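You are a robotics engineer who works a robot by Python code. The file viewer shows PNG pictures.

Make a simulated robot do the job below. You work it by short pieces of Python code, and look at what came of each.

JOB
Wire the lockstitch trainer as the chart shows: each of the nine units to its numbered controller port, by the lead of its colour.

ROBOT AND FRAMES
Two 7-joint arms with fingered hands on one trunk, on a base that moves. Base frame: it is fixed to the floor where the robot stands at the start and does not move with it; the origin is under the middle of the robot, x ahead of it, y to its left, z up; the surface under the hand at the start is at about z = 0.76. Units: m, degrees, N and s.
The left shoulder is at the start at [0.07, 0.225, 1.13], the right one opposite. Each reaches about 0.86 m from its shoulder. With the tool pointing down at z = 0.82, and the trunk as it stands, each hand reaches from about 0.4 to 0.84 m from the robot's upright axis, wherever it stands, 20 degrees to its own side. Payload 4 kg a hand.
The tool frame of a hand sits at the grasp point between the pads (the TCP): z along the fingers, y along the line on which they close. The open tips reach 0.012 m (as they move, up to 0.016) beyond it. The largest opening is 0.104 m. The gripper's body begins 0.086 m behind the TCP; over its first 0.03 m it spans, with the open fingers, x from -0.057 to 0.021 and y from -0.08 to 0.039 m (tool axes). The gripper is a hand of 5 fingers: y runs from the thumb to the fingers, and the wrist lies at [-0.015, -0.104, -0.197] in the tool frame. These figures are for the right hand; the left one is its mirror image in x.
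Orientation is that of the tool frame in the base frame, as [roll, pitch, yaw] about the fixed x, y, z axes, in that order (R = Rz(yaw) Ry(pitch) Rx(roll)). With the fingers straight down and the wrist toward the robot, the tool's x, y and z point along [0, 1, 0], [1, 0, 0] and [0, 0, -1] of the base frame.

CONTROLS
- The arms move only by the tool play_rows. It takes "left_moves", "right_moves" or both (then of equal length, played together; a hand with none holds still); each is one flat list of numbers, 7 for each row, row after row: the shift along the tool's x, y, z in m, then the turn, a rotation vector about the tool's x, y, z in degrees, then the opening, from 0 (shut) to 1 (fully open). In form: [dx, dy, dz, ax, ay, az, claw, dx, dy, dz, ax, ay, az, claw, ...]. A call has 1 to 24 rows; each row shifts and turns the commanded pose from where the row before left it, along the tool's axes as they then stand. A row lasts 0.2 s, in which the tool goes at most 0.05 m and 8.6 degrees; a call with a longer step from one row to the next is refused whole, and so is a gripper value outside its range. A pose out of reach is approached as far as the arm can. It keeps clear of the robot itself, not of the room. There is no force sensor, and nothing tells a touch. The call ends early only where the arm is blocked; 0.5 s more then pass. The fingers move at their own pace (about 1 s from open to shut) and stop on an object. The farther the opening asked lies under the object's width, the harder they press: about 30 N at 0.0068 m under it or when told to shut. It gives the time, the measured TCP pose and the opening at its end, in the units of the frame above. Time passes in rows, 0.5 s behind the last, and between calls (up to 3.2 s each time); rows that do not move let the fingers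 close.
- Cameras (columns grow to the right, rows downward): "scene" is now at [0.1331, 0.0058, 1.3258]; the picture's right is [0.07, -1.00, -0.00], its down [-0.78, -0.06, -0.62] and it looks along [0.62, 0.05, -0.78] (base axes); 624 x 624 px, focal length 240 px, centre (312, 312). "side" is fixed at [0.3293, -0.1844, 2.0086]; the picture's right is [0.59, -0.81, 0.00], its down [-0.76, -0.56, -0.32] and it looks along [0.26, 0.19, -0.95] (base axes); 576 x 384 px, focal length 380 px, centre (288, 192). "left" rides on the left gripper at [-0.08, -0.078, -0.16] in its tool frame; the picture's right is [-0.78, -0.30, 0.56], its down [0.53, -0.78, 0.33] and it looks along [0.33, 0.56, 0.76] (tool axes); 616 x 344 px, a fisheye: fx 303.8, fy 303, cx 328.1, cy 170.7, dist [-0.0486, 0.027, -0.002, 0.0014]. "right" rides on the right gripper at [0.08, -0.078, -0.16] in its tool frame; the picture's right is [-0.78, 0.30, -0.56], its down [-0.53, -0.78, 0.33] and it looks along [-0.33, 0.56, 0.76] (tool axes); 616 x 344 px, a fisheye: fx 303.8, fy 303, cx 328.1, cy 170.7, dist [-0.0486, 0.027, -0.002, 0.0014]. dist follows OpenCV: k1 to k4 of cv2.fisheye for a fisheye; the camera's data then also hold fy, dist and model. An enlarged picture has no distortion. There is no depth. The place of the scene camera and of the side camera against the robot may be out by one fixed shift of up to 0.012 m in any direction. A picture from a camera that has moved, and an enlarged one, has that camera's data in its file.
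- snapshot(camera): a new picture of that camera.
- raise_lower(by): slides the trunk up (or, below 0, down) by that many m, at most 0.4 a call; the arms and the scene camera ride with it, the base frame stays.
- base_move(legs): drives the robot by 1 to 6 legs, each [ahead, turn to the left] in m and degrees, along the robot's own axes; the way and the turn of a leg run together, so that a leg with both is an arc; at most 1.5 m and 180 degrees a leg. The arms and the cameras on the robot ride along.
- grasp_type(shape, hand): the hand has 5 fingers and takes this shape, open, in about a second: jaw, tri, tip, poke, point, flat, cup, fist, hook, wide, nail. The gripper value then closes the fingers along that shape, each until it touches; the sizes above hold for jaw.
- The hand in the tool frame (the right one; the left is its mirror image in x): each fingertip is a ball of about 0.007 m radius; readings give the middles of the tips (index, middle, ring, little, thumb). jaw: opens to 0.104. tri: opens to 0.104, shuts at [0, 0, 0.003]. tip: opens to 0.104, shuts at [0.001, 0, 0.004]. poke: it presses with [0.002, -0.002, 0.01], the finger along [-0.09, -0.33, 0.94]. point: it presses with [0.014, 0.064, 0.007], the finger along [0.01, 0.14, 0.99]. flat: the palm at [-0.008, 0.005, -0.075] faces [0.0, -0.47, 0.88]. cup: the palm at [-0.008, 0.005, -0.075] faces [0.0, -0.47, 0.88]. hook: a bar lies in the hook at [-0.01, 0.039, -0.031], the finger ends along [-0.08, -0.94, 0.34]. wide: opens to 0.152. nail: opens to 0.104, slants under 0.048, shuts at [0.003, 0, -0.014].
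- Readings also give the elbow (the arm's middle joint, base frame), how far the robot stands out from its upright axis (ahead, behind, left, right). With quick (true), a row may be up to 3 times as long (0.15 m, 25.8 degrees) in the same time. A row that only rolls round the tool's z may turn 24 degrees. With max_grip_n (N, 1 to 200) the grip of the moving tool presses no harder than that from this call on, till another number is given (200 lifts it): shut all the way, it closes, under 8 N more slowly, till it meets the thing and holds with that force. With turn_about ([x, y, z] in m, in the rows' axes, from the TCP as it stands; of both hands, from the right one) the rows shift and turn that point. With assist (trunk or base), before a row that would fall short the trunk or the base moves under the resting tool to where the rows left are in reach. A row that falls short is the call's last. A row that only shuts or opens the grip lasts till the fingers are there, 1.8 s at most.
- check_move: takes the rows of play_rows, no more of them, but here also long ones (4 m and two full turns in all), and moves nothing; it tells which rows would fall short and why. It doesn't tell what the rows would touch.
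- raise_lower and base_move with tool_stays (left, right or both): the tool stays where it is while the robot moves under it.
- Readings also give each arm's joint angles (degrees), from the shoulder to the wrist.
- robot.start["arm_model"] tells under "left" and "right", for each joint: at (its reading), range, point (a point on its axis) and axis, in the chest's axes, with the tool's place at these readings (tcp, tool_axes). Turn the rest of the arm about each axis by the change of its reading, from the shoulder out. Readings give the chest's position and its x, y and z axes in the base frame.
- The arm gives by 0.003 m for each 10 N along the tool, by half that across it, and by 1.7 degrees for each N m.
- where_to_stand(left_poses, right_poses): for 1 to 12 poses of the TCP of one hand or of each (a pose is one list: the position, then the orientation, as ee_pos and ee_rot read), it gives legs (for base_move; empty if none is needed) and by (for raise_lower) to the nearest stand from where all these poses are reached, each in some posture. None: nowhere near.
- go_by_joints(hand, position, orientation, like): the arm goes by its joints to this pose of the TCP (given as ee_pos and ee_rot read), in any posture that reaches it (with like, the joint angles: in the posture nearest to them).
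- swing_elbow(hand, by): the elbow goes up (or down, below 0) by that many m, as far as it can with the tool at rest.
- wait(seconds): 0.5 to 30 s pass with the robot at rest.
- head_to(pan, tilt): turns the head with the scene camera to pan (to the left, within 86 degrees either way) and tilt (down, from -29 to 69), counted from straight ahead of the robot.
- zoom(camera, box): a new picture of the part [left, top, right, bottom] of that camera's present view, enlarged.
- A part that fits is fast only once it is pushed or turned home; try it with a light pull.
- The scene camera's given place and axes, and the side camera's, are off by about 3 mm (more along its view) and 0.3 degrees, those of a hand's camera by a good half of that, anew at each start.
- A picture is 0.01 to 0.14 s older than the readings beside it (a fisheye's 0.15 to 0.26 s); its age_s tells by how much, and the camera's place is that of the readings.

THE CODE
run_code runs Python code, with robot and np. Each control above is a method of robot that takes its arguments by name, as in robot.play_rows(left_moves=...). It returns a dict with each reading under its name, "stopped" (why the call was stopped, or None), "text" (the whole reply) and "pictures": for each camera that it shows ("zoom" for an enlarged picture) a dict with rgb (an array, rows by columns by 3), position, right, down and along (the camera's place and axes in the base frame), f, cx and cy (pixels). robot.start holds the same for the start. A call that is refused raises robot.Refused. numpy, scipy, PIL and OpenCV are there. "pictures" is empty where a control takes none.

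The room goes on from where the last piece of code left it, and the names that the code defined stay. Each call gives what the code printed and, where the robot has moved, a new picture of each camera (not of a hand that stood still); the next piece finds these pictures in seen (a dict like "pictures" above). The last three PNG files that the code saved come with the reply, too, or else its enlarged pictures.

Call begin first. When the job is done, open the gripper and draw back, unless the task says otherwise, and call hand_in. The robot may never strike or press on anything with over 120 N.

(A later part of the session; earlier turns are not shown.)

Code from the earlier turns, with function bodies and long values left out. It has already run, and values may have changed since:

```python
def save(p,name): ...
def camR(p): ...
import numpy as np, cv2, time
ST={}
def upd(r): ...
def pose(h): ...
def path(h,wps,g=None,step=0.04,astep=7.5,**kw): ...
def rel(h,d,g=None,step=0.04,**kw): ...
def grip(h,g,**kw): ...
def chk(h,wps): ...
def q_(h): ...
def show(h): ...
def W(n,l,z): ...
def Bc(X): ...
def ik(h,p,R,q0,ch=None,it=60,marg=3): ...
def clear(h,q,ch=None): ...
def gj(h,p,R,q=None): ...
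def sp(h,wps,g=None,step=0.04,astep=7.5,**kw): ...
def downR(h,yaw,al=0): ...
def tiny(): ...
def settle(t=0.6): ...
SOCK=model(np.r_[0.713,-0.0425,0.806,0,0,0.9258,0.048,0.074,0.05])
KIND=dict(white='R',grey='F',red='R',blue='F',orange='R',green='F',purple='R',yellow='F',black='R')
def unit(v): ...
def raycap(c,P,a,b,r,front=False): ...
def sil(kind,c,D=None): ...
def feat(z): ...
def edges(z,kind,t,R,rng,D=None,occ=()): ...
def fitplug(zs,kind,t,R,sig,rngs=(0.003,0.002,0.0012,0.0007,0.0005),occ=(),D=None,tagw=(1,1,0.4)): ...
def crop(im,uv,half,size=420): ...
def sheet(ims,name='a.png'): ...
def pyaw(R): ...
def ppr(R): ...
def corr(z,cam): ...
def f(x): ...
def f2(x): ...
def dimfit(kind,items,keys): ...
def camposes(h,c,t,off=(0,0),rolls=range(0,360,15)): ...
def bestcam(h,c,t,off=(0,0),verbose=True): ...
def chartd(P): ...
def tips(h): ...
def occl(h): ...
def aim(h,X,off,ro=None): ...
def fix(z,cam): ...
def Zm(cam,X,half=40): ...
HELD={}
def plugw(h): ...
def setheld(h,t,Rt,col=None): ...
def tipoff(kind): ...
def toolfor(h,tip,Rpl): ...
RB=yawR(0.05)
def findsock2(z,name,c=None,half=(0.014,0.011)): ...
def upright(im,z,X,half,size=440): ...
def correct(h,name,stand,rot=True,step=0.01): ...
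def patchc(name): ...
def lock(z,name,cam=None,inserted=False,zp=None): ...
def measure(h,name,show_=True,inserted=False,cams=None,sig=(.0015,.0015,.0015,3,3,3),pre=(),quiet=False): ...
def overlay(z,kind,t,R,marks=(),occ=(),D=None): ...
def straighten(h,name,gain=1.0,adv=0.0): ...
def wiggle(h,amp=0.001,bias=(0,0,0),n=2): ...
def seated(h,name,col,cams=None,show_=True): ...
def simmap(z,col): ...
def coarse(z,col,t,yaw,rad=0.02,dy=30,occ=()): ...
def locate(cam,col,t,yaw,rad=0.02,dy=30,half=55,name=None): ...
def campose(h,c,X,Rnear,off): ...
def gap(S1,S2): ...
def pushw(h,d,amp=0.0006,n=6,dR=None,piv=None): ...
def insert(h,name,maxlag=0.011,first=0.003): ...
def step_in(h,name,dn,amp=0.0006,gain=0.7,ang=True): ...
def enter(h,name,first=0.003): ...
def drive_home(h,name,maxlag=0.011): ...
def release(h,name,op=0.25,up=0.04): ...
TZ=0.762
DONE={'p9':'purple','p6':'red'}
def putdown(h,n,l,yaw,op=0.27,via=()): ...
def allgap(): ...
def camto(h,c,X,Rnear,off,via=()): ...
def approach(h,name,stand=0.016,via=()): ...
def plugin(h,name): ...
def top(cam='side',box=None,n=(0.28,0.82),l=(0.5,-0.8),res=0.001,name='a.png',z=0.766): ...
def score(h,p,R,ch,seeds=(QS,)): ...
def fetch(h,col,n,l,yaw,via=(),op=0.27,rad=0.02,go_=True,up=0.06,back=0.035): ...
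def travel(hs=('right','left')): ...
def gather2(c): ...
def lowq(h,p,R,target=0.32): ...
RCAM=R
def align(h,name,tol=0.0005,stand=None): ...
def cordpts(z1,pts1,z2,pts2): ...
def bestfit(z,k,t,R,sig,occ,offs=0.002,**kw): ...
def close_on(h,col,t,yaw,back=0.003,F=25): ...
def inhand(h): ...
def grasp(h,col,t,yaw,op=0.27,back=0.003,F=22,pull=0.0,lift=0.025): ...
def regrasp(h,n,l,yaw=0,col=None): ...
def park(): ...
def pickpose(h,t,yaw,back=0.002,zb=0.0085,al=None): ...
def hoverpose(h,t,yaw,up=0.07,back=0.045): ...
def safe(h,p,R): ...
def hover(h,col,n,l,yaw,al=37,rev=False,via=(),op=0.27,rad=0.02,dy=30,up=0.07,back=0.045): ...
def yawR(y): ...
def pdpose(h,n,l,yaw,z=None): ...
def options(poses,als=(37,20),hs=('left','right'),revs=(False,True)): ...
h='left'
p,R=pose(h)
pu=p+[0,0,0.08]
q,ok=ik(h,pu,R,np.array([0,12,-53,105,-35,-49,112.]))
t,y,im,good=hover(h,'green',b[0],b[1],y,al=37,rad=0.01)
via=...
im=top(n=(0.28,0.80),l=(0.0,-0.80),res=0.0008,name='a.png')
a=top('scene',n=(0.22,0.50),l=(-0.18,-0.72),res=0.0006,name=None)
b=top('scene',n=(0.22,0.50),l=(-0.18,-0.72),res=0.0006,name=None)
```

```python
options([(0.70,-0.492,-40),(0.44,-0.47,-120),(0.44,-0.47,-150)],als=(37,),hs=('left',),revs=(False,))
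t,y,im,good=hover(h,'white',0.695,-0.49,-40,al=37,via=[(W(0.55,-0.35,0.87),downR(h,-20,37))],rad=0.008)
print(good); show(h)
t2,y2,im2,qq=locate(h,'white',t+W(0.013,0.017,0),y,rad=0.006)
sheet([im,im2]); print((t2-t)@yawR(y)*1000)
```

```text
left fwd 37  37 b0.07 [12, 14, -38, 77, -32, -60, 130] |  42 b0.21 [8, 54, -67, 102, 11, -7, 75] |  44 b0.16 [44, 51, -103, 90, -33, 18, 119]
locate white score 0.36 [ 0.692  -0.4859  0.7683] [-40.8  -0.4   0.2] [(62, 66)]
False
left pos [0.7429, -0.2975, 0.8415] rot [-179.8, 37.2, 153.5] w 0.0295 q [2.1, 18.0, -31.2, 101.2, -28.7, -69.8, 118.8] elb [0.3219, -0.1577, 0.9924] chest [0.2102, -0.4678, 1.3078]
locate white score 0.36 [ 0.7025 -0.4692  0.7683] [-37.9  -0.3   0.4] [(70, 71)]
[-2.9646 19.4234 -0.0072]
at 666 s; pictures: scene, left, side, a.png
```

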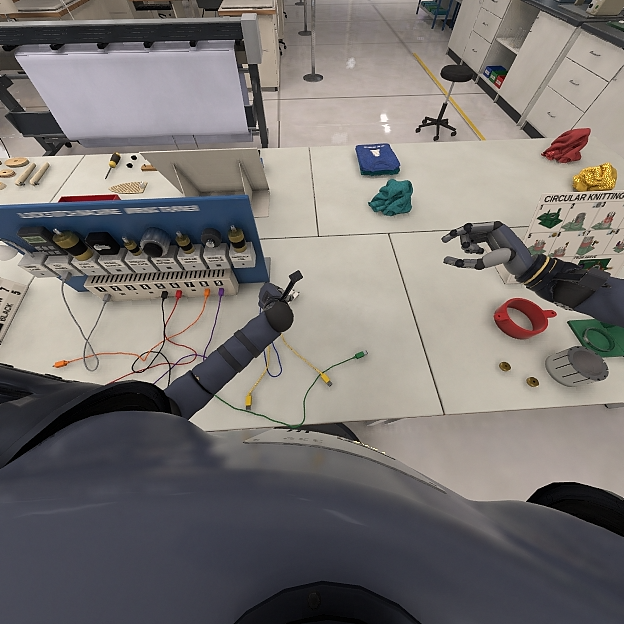

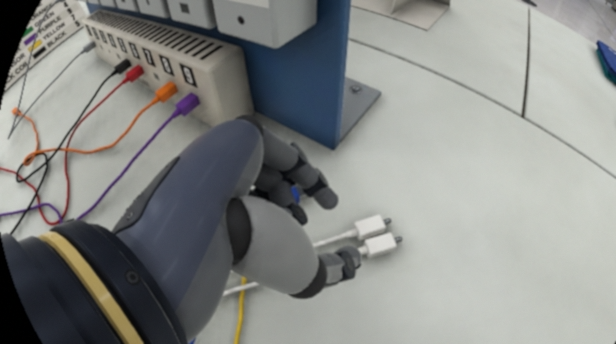

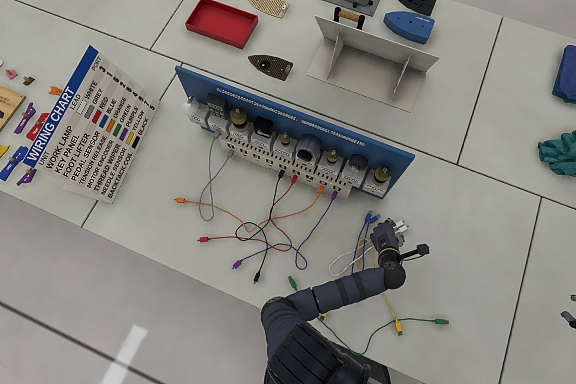

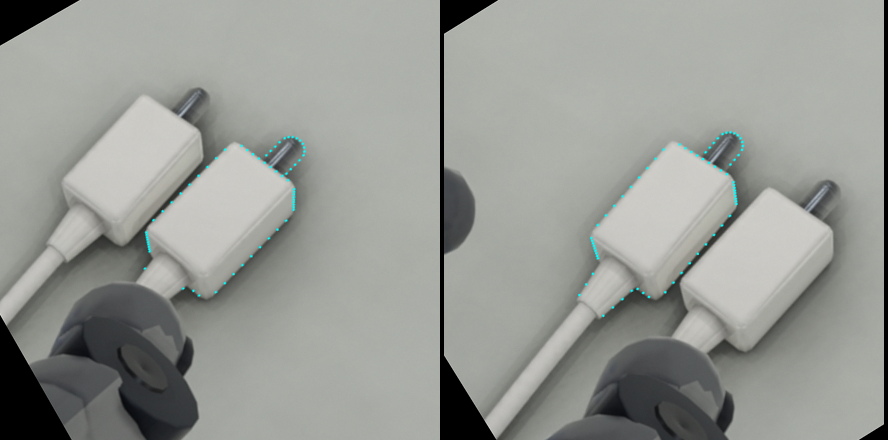

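```python
tWR,yWR,tWL,yWL=t.copy(),y,t2.copy(),y2
def tippose(h,X,yaw,i=0,al=37):
    R=downR(h,yaw,al); return np.array(X)-R@np.array(ST[h+'_fingertips'][i]),R
lat=yawR(-40)[:,1]
G=0.5*(tWR+tWL)-0.0008*lat; G[2]=TZ+0.0125+0.0064
print(ST['left_fingertips'])
sp(h,[tippose(h,G+[0,0,0.03],-40),tippose(h,G+[0,0,0.005],-40)],step=0.02); settle()
z=Zm(h,G,45); ims=[upright(overlay(z,'R',tWR,yawR(yWR),marks=[pose(h)[0]+pose(h)[1]@np.array(ST['left_fingertips'][0])]),z,G,0.035*z['f']/(camR(z)[:,2]@(G-z['position'])))]
ta,Ra,qa=bestfit(z,'R',tWR,yawR(yWR),[.002,.002,.0003,1,1,2],occl(h),rngs=(0.002,0.0012,0.0007,0.0005)); print(np.round((ta-tWR)@yawR(-40)*1000,1),qa)
sheet(ims)
```

```text
[[-0.0005, 0.0207, 0.0045], [0.0084, -0.0045, -0.0482], [0.0252, -0.0069, -0.0543], [0.0366, -0.0071, -0.0618], [0.0, -0.0221, 0.0035]]
[-0.3 -0.5  0. ] [(57, 68)]
at 668 s; pictures: scene, left, side, a.png
```

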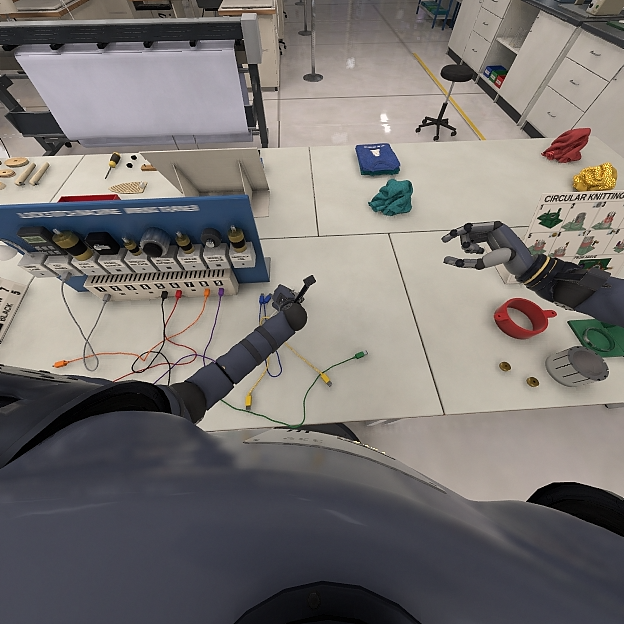

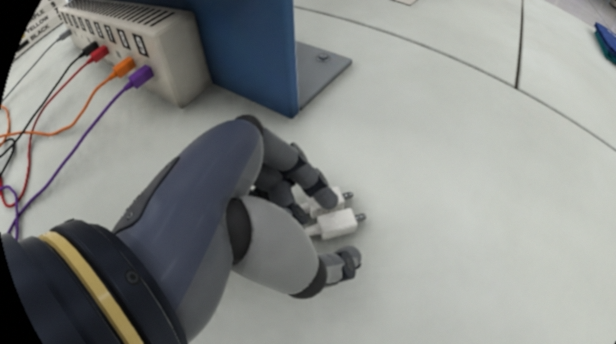

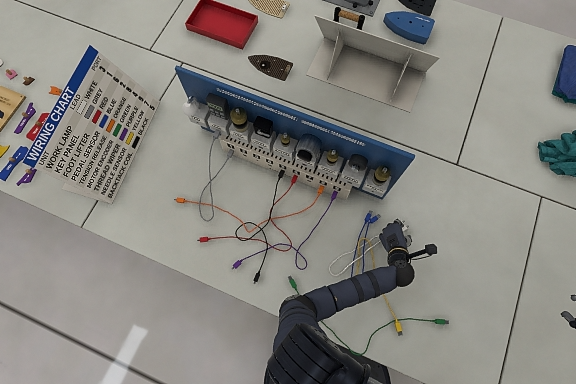

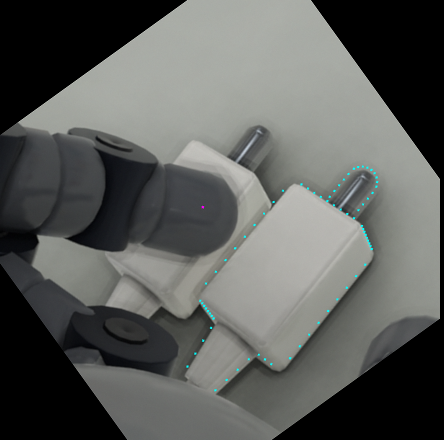

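```python
def look(h,X,half=0.035,marks=()):
    z=Zm(h,X,int(half/0.035*48)); return upright(overlay(z,None,X,RB,marks=marks),z,X,half*z['f']/(camR(z)[:,2]@(X-z['position'])))
G=G-0.0005*lat
w=[tippose(h,G+[0,0,-0.0012],-40),tippose(h,G-0.004*lat+[0,0,-0.002],-40)]
sp(h,w,step=0.002); settle(); i1=look(h,G); print(ST['left_fingertips'][0],ST['left_ee_pos'])
sheet([i1])
```

```text
[0.0005, 0.0209, 0.0056] [0.7729, -0.3271, 0.7834]
at 671 s; pictures: scene, left, side, a.png
```

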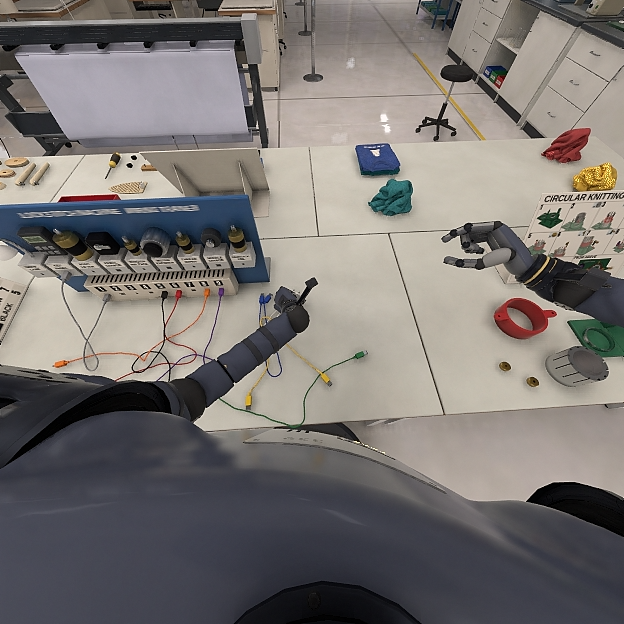

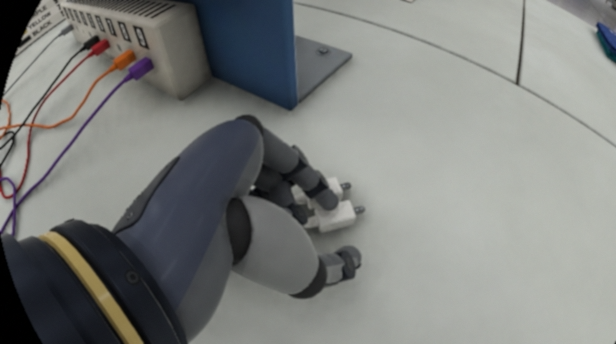

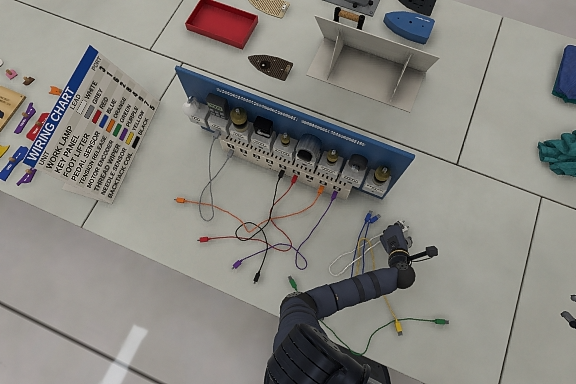

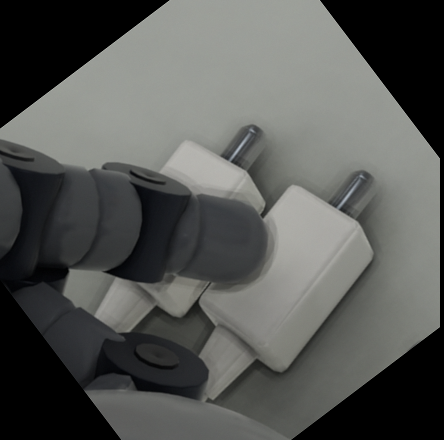

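```python
z=Zm(h,G,45)
for tt,yy in ((tWR,yWR),(tWL,yWL)):
    ta,Ra,qa=bestfit(z,'R',tt,yawR(yy),[.002,.002,.0003,1,1,2],occl(h),rngs=(0.002,0.0012,0.0007,0.0005)); print(np.round((ta-tWR)@yawR(-40)*1000,1),ppr(Ra),qa)
tip=pose(h)[0]+pose(h)[1]@np.array(ST['left_fingertips'][0]); print('tip',np.round((tip-tWR)@yawR(-40)*1000,1),tip[2]-TZ)
tiny()
```

```text
[-0.6 -0.9  0. ] [-40.4  -0.5   0. ] [(49, 66)]
[-3.2 20.3  0. ] [-37.8  -0.4  -0. ] [(42, 55)]
tip [-2.3  6.3 10.5] 0.016772562737469854
at 671 s; pictures: t.png
```

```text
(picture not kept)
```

```python
p,R=pose(h); path(h,[(p+[0,0,-0.001],R),(p-0.008*lat+[0,0,-0.0015],R)],step=0.002); settle()
z=Zm(h,G,45)
for tt,yy in ((tWR-0.004*lat,yWR),(tWL,yWL)):
    ta,Ra,qa=bestfit(z,'R',tt,yawR(yy),[.003,.003,.0003,1,1,4],occl(h)); print(np.round((ta-tWR)@yawR(-40)*1000,1),ppr(Ra),qa)
tip=pose(h)[0]+pose(h)[1]@np.array(ST['left_fingertips'][0]); print('tip',np.round((tip-tWR)@yawR(-40)*1000,1),tip[2]-TZ,ST['left_fingertips'][0])
sheet([look(h,G)])
```

```text
[-1.  -8.3 -0. ] [-33.6   0.3  -0.1] [(23, 64)]
[-3.6 18.7 -0. ] [-38.   -0.5   0. ] [(42, 51)]
tip [-3.5 -1.   9.5] 0.0157561989052043 [0.0011, 0.0206, 0.0042]
at 673 s; pictures: scene, left, side, a.png
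```

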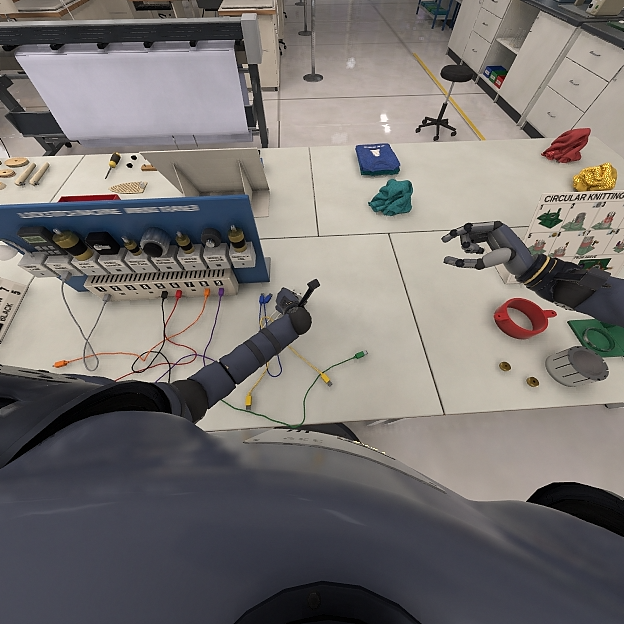

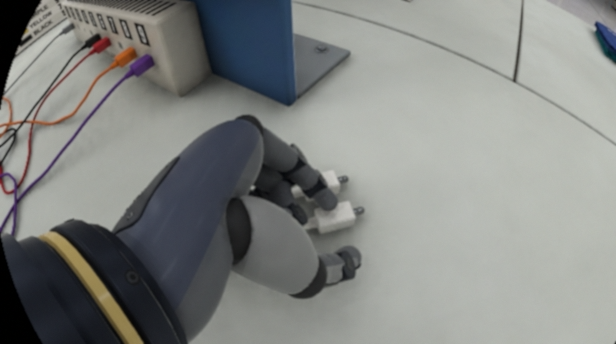

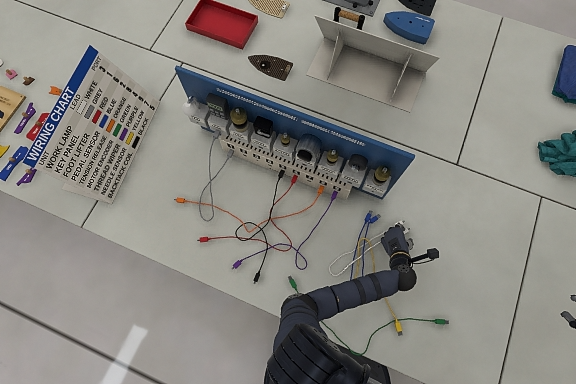

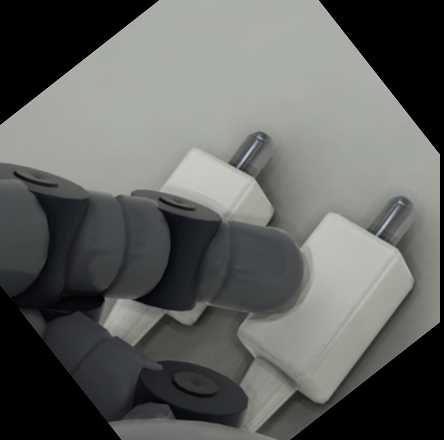

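```python
p,R=pose(h); path(h,[(p-0.03*lat,R)],step=0.004); rel(h,[0,0,0.02],step=0.01)
b=Bc(tWR-0.038*lat)
t,y,im,good=hover(h,'white',b[0],b[1],-38,al=37,rad=0.01); print(good,np.round((t-tWL)@yawR(y)*1000,1))
```

```text
locate white score 0.38 [ 0.6641 -0.5167  0.7683] [-52.3  -0.4   0.5] [(62, 69)]
False [ 14.  -59.4  -0. ]
at 677 s; pictures: scene, left, side, a.png
```

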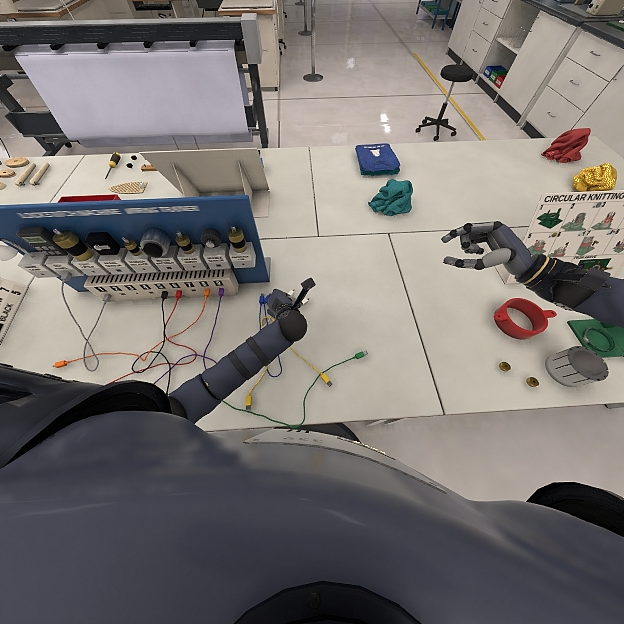

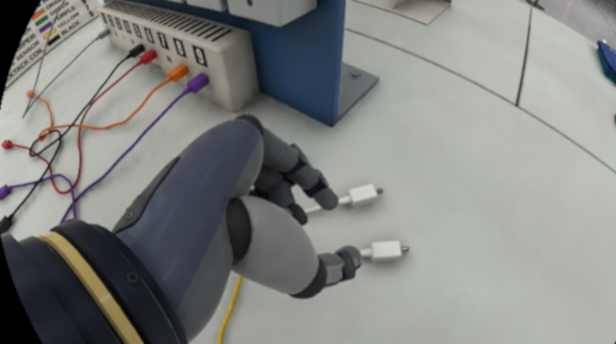

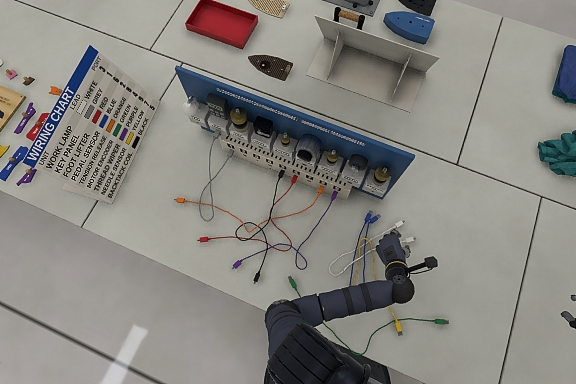

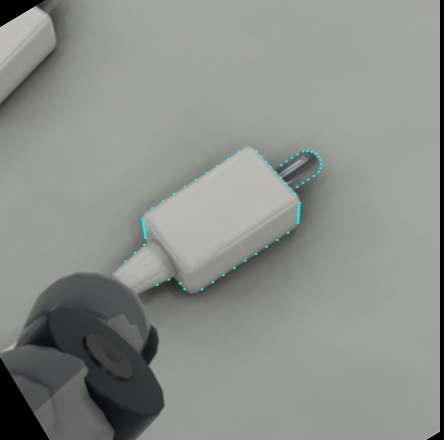

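```python
ok,im=grasp(h,'white',t,y,op=0.25,back=0.002,lift=0.018); print(ok); sheet([im])
if ok:
    via=[pdpose(h,0.62,-0.535,-70,0.79),pdpose(h,0.56,-0.545,-90,0.79),pdpose(h,0.49,-0.53,-115,0.79),pdpose(h,0.44,-0.50,-135,0.79)]
    print(chk(h,via)[:60]); sp(h,via,step=0.02); settle(); show(h)
    im=top('scene',n=(0.28,0.80),l=(-0.2,-0.75),res=0.0007,name='b.png')
```

```text
refit [ 0.9 -0.5  0.1] [-52.4  -0.5  -0.1] [(41, 53)]
 held w 0.0103 inhand [-1.7 -2.   5.7] [-54.2  -1.6   0.1] [(46, 51)]
  w1 0.013 [-0.0003, 0.011, 0.0037] [0.0009, -0.014, 0.0031]
True
every row is in reach
left fingertips at the last pose, as n
left pos [0.5453, -0.3839, 0.7923] rot [-179.7, 39.0, 60.2] w 0.0109 q [39.3, 53.6, -99.5, 100.8, 10.9, -0.4, 84.6] elb [0.4349, 0.001, 1.1434] chest [0.2099, -0.468, 1.3076]
at 689 s; pictures: scene, left, side, a.png, b.png
```

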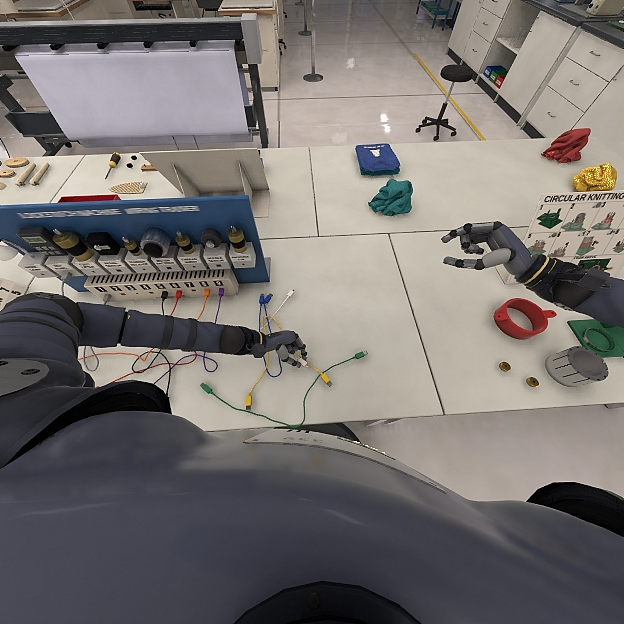

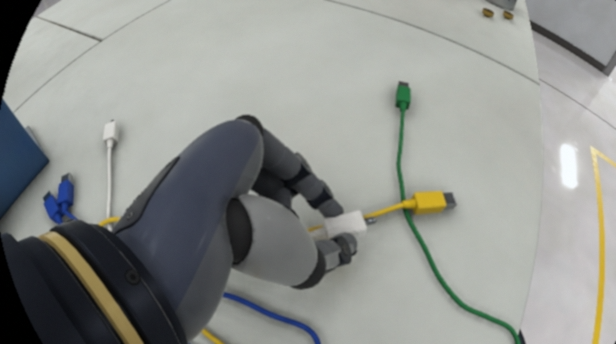

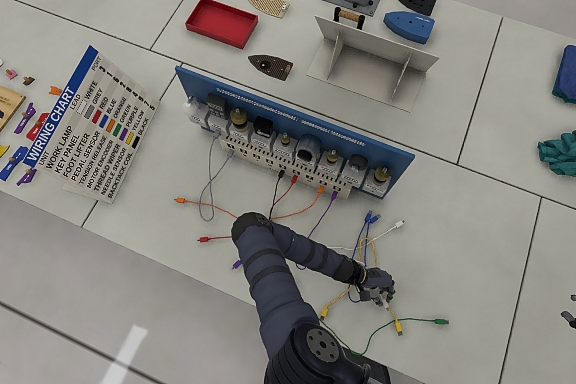

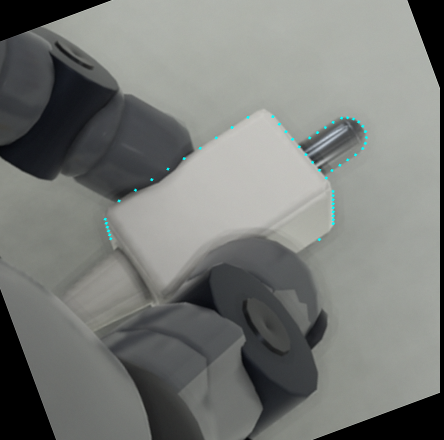

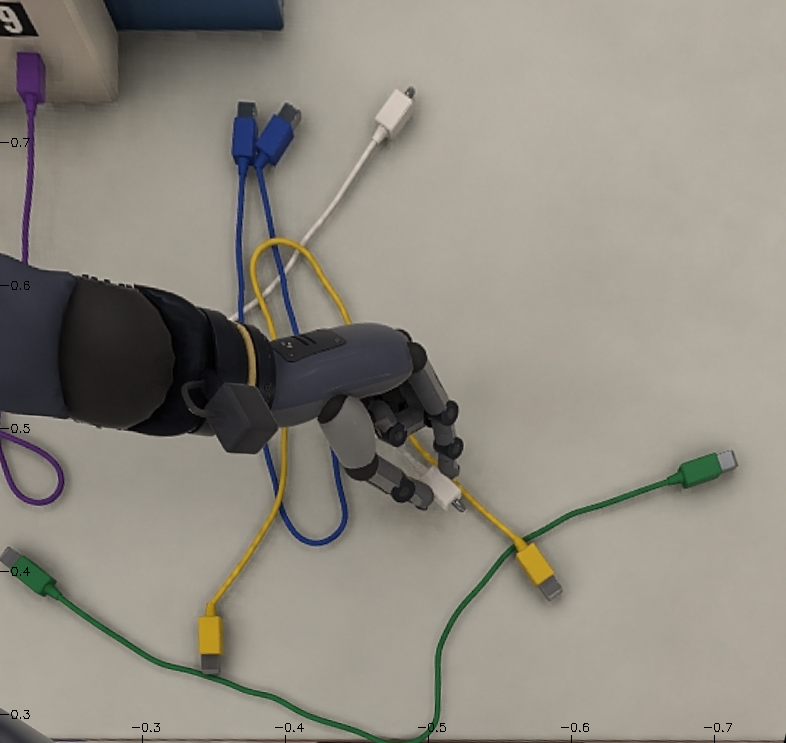

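```python
p,R=pdpose(h,0.42,-0.487,-135); sp(h,[(p+[0,0,0.015],R),(p,R)],step=0.008); grip(h,0.25); rel(h,[0,0,0.05],step=0.02); show(h)
sp(h,[(W(0.42,-0.60,0.86),downR(h,-115,37))]); settle(); show(h)
im=top('side',n=(0.28,0.80),l=(-0.2,-0.75),res=0.0007,name='a.png')
```

```text
left pos [0.5252, -0.3763, 0.8244] rot [-179.9, 38.4, 59.6] w 0.0249 q [39.1, 59.2, -98.8, 109.6, 11.3, -3.7, 82.6] elb [0.4167, 0.0224, 1.1602] chest [0.2099, -0.468, 1.3076]
left pos [0.5446, -0.4891, 0.8609] rot [-179.7, 37.6, 78.4] w 0.0249 q [20.6, 42.5, -76.9, 119.1, -3.3, -39.7, 95.9] elb [0.3932, -0.0428, 1.068] chest [0.2097, -0.4673, 1.3061]
at 695 s; pictures: scene, left, side, a.png
```

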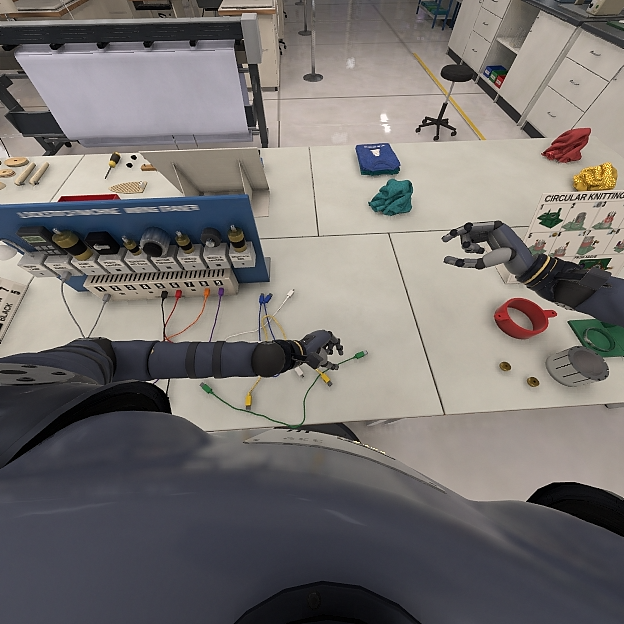

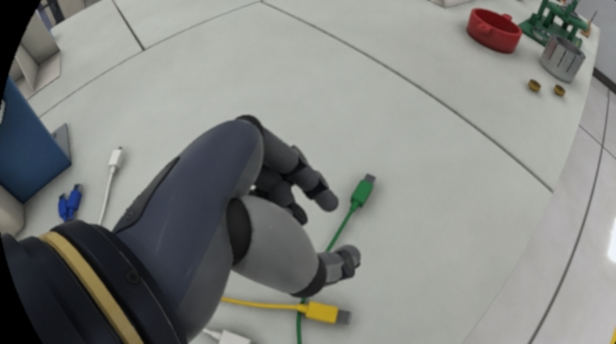

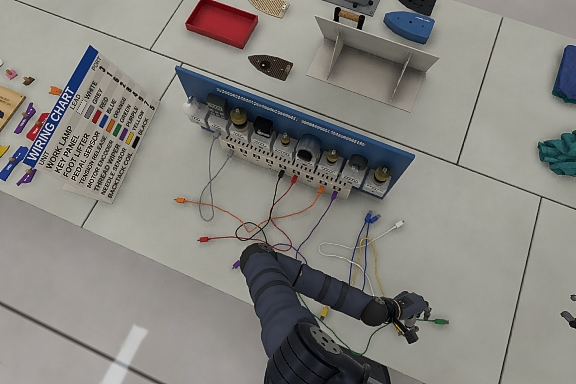

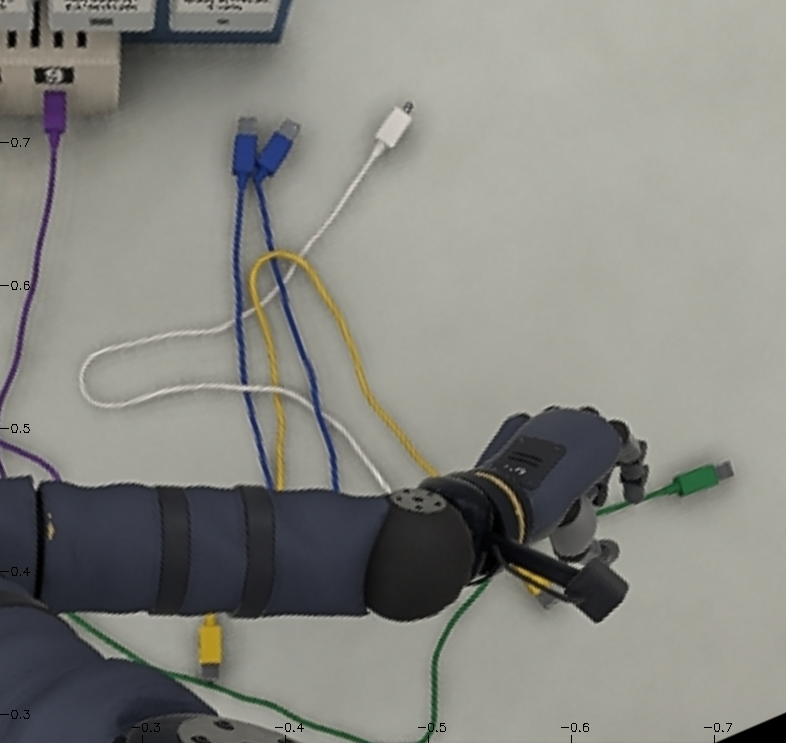

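```python
t,y,im,good=hover(h,'yellow',0.393,-0.571,-143,al=37,rad=0.012); print(good); show(h)
if good:
    ok,im2=grasp(h,'yellow',t,y,op=0.24,back=0.003); print(ok); sheet([im,im2]); show(h)
```

```text
locate yellow score 0.93 [ 0.394  -0.567   0.7683] [-144.9   -0.4   -0.3] [(55, 74)]
True
left pos [0.544, -0.4304, 0.8437] rot [-179.9, 36.7, 50.2] w 0.0268 q [58.3, 48.6, -114.5, 108.2, 28.6, -5.5, 72.0] elb [0.4938, -0.0203, 1.1789] chest [0.2093, -0.4681, 1.3076]
 refit [-1.2  1.6  0.1] [-144.8   -0.2   -0.2] [(45, 62)]
 held w 0.0087 inhand [-2.8 -2.1  5.8] [-145.1   -0.6   -0.7] [(41, 54)]
  w1 0.0095 [-0.0017, 0.0108, 0.0047] [-0.0014, -0.0133, 0.0039]
True
left pos [0.5159, -0.4576, 0.7956] rot [179.9, 37.1, 47.8] w 0.0087 q [47.0, 42.9, -108.5, 101.7, 24.5, -5.9, 69.3] elb [0.481, -0.0451, 1.1292] chest [0.2095, -0.4682, 1.3076]
at 704 s; pictures: scene, left, side, a.png
```

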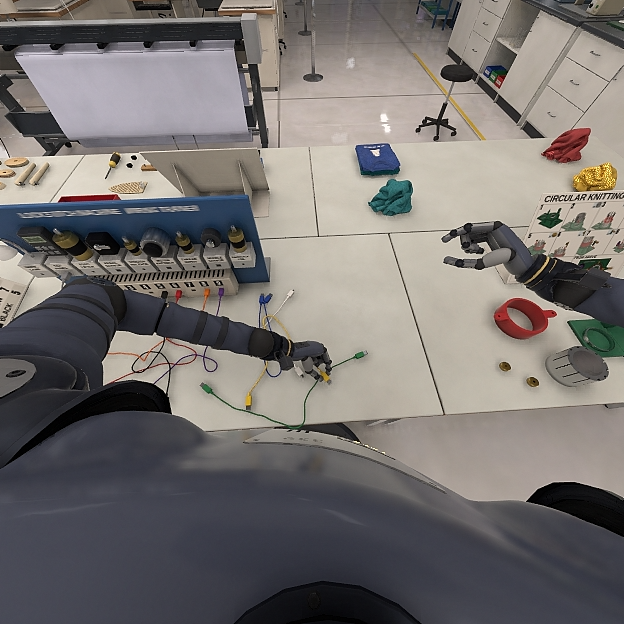

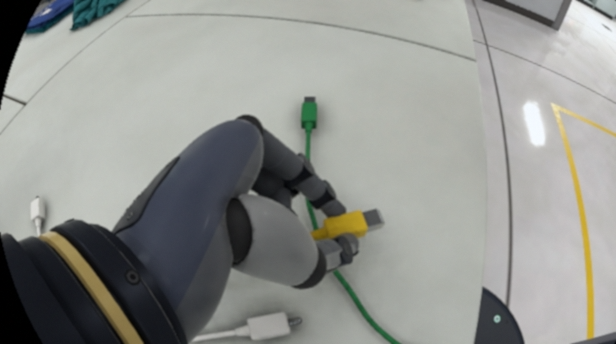

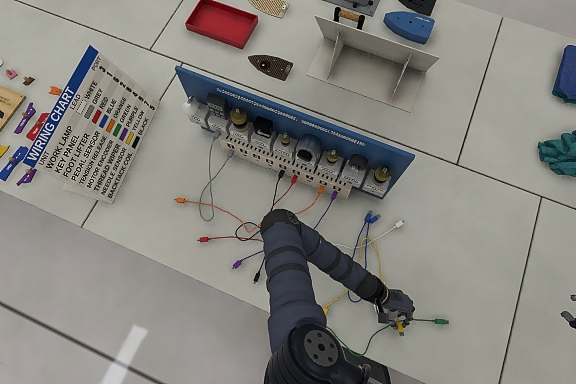

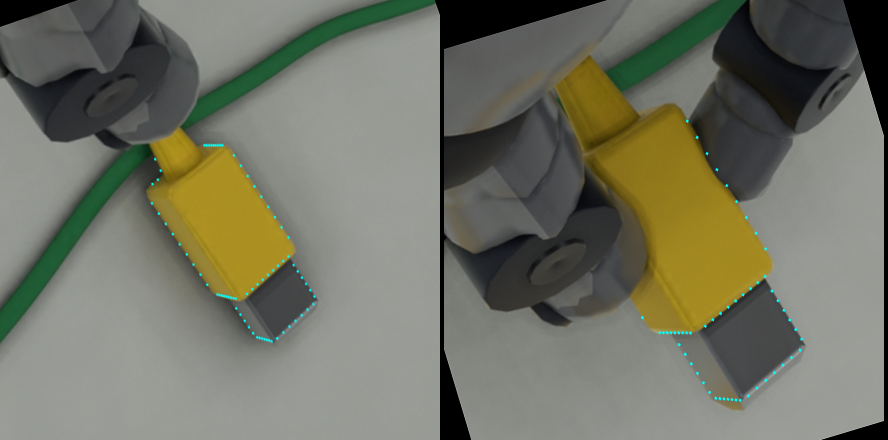

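```python
w=[pdpose(h,0.44,-0.61,-115,0.84),pdpose(h,0.54,-0.58,-80,0.90)]
sp(h,w,step=0.025); show(h)
upd(robot.raise_lower(by=0.12)); settle(); show(h)
w=[pdpose(h,0.60,-0.46,-45,1.03),pdpose(h,0.60,-0.33,-10,1.03),pdpose(h,0.60,-0.22,0,1.0)]
for p,R in w:
    q,ok=ik(h,p,R,q_(h)); print(ok,np.round(q),np.round(clear(h,q),3))
print(chk(h,w)[:100])
```

```text
left pos [0.6547, -0.4349, 0.9042] rot [179.1, 37.7, 112.6] w 0.0084 q [9.0, 32.6, -53.4, 120.6, -13.0, -63.7, 105.3] elb [0.3512, -0.0837, 1.0235] chest [0.2116, -0.4679, 1.3068]
left pos [0.6539, -0.4354, 1.0238] rot [179.0, 37.7, 112.5] w 0.0085 q [8.7, 32.4, -53.1, 120.4, -13.1, -63.4, 104.9] elb [0.353, -0.0887, 1.1445] chest [0.21, -0.4675, 1.4272]
True [  1.  30. -40. 122. -24. -82. 120.] [0.682 0.104 0.274]
True [  -6.   26.  -27.  122.  -32. -101.  133.] [0.69  0.126 0.274]
True [-13.  36. -18. 118. -23. -96. 145.] [0.655 0.129 0.244]
every row is in reach
left fingertips at the last pose, as now bent (base frame): [[0.629, -0.066, 1
at 709 s; pictures: scene, right, left, side
```

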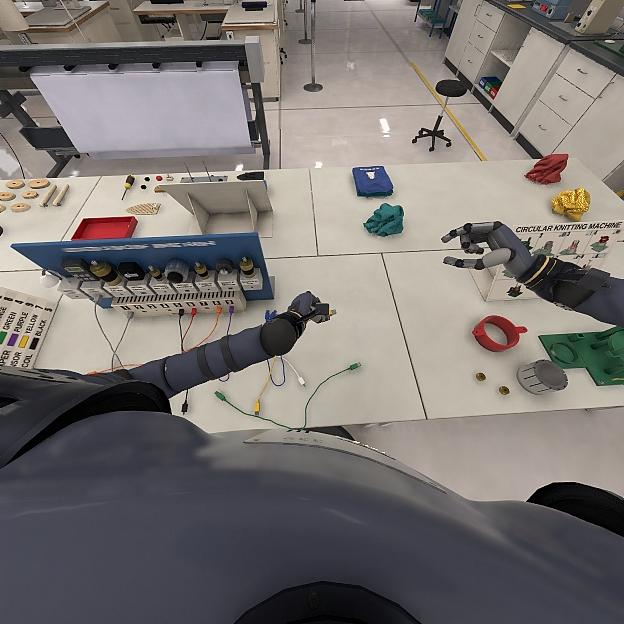

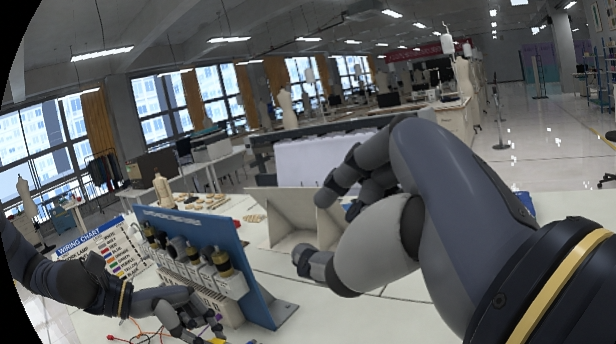

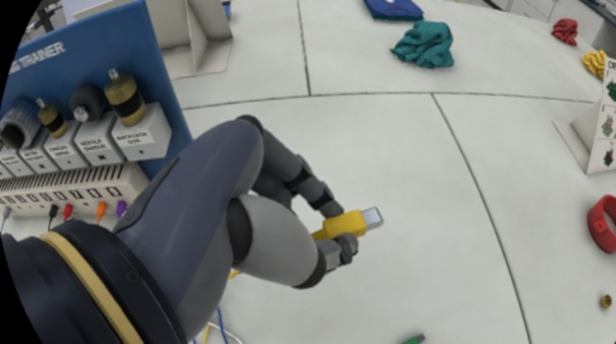

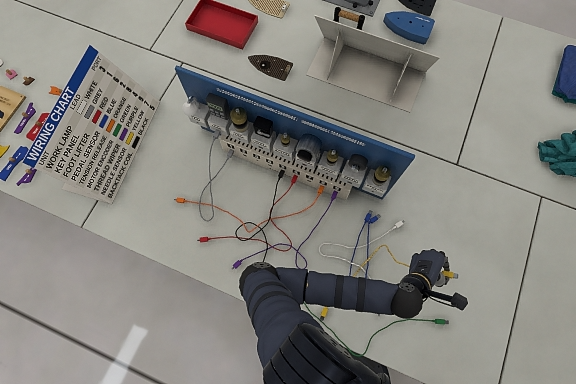

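```python
sp(h,w,step=0.025); sp(h,[pdpose(h,0.61,-0.15,0,0.985)],step=0.025)
upd(robot.raise_lower(by=-0.12)); settle(); show(h)
im=inhand(h); sheet([im],'b.png')
im=top('side',n=(0.28,0.80),l=(-0.05,-0.75),res=0.0007,name='a.png')
```

```text
left pos [0.6214, -0.0088, 0.8676] rot [179.4, 37.4, -167.4] w 0.01 q [-20.1, 40.4, -7.6, 113.0, -17.2, -84.0, 144.5] elb [0.2339, -0.0306, 1.0602] chest [0.2093, -0.4683, 1.3084]
 held w 0.01 inhand [-2.6 -2.6  5.6] [ 1.3  1.2 -1.2] [(42, 54)]
at 717 s; pictures: scene, right, left, side, b.png, a.png
```

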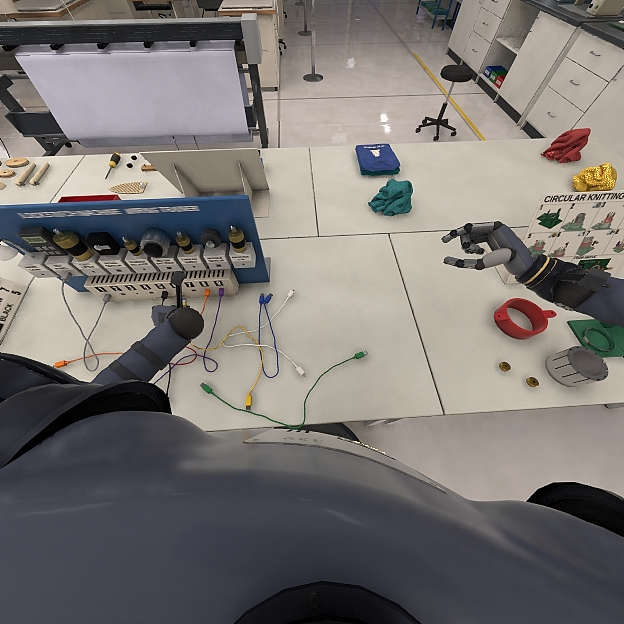

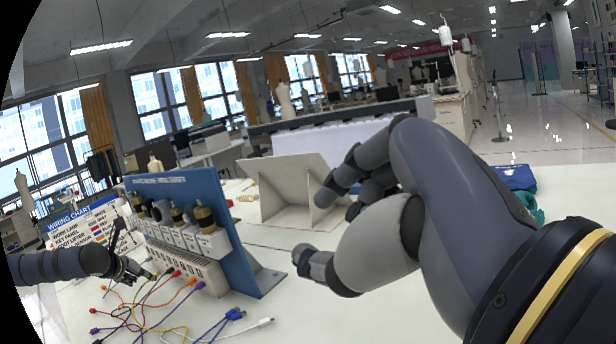

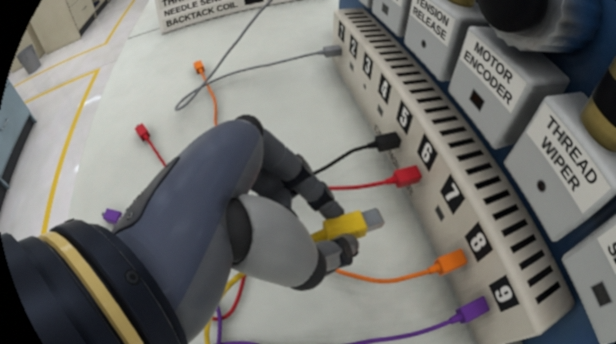

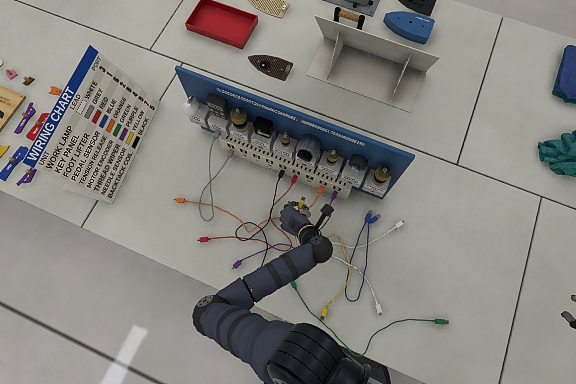

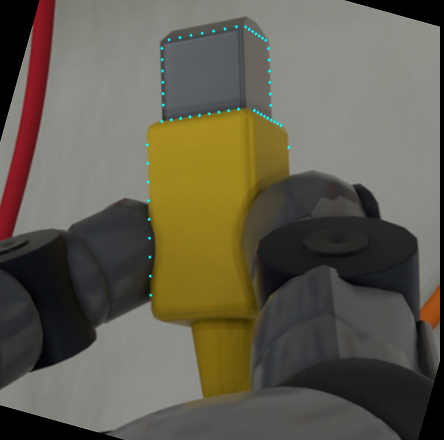

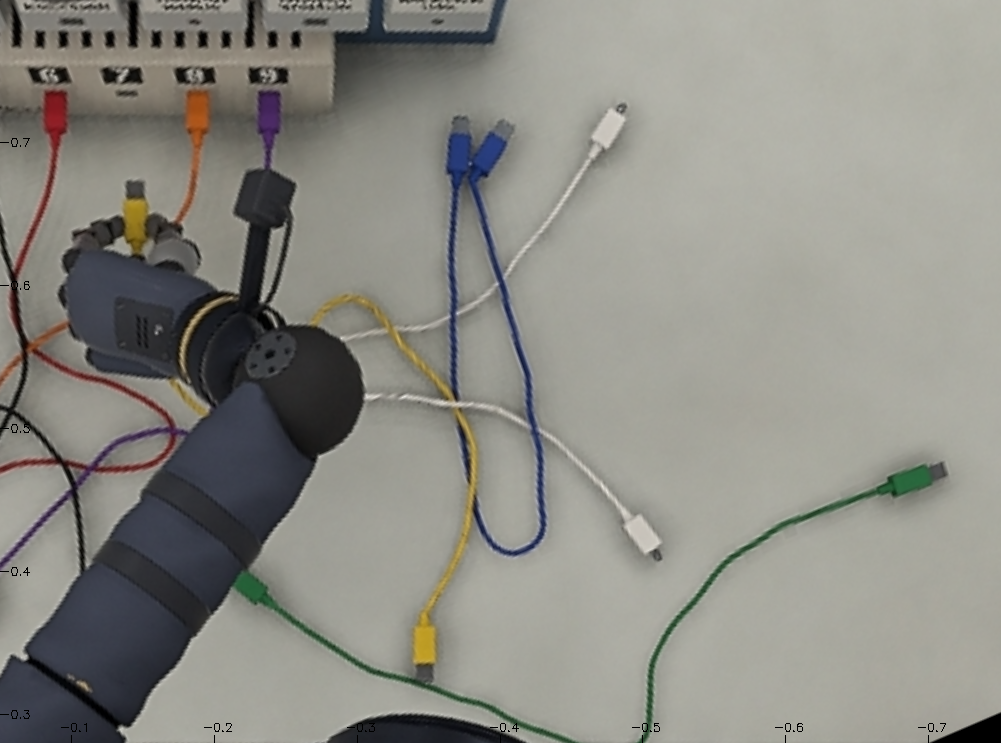

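```python
approach(h,'p7',0.018)
camto('right',(0.45,-0.55,0.96),SOCK['p7'],RCAM,(-60,-30),via=[W(0,-0.12,0.12)])
print(align(h,'p7',tol=0.0005))
```

```text
left pos [0.6796, 0.0187, 0.8091] rot [177.9, 36.6, -169.3] w 0.0073 q [-7.3, 37.1, -12.8, 92.0, -18.5, -73.1, 143.3] elb [0.2817, -0.0523, 1.0433] chest [0.2079, -0.4676, 1.308]
 cam gap 0.14 [0.93  0.132 0.08 ] True
 now 0.136 [0.928 0.13  0.08 ]
p7 tip(n,l,z)mm [-16.68   2.76  -1.49] ypr [-0.8  1.4 -1. ] inl [(29, 56), (38, 59)] lock [0.99, 0.99] inhand [-1.6 -1.4  8.5]
p7 tip(n,l,z)mm [-7.28 -0.18  0.15] ypr [-0.7 -0.2 -0. ] inl [(33, 55), (30, 57)] lock [0.97, 0.88] inhand [-2.1 -2.   6.7]
True
at 724 s; pictures: scene, right, left, side, a.png
```

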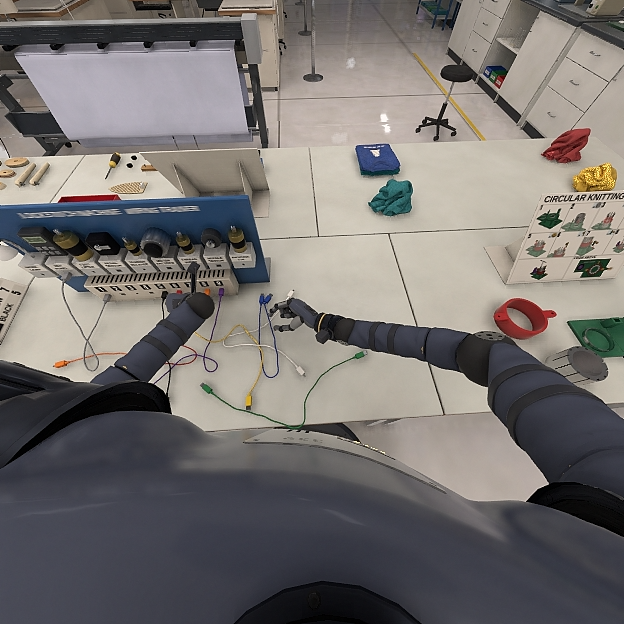

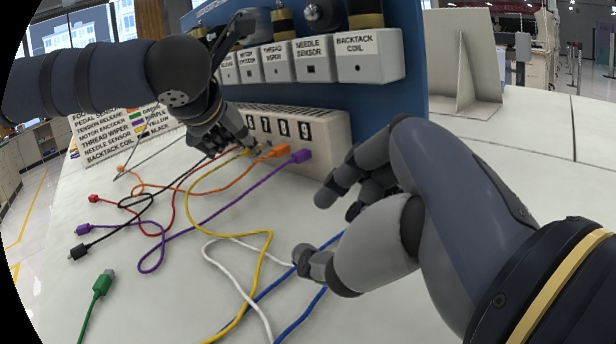

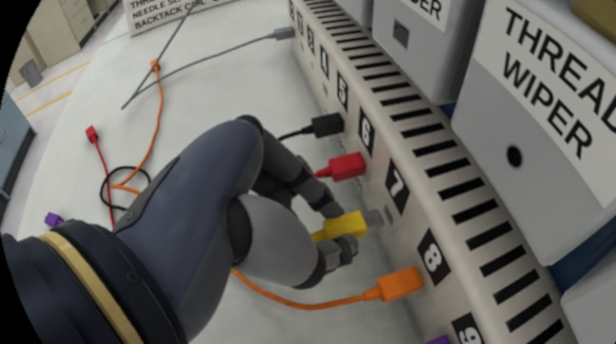

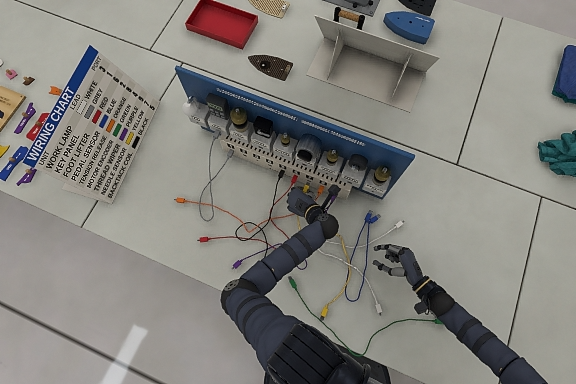

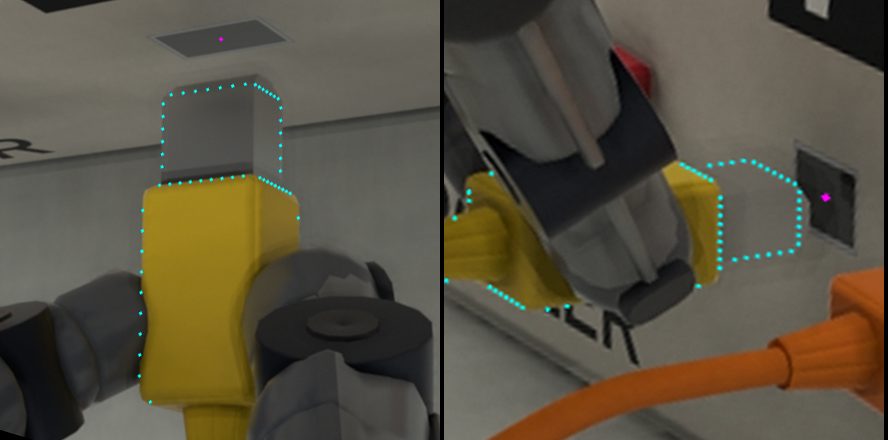

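```python
def plugin(h,name):
    e=enter(h,name,first=0.003 if KIND[HELD[h]['col']]=='R' else 0.0025)
    if e[0]<0.001: sheet(HELD[h]['ims']); print('NOT ENTERED'); return False
    if not drive_home(h,name): print('NOT HOME'); return False
    e,ims=release(h,name)
    if abs(e[0])<0.0007: DONE[name]=HELD[h]['col']
    return abs(e[0])<0.0007
e=enter(h,'p7',first=0.0025); sheet(HELD[h]['ims'],'b.png')
if e[0]>0.0012: print(drive_home(h,'p7'))
```

```text
p7 tip(n,l,z)mm [1.73 0.38 0.03] ypr [-2.3  0.2  1.3] inl [(30, 57), (26, 57)] lock [0.99, 1.0] inhand [-1.9 -1.5  7.3]
p7 tip(n,l,z)mm [5.28 0.03 0.03] ypr [-0.1 -0.5  0.6] inl [(30, 54), (25, 55)] lock [0.99, 1.0] inhand [-1.1 -1.6  6.8]
   cmd 7.5 lag 2.2 [0.2082, -0.4686, 1.3083]
p7 tip(n,l,z)mm [ 6.77  0.11 -0.05] ypr [-1.2 -0.2  1.4] inl [(30, 54), (23, 55)] lock [0.99, 1.0] inhand [-0.6 -1.9  5.8]
   cmd 12.5 lag 5.7 [0.2076, -0.4673, 1.3085]
p7 tip(n,l,z)mm [11.08 -0.52  0.28] ypr [-0.2 -0.4  0.1] inl [(26, 54), (25, 53)] lock [0.96, 0.91] inhand [-0.7 -1.4  5.8]
   cmd 17.5 lag 6.4 [0.2075, -0.4673, 1.3085]
True
at 732 s; pictures: scene, left, side, b.png, a.png
```

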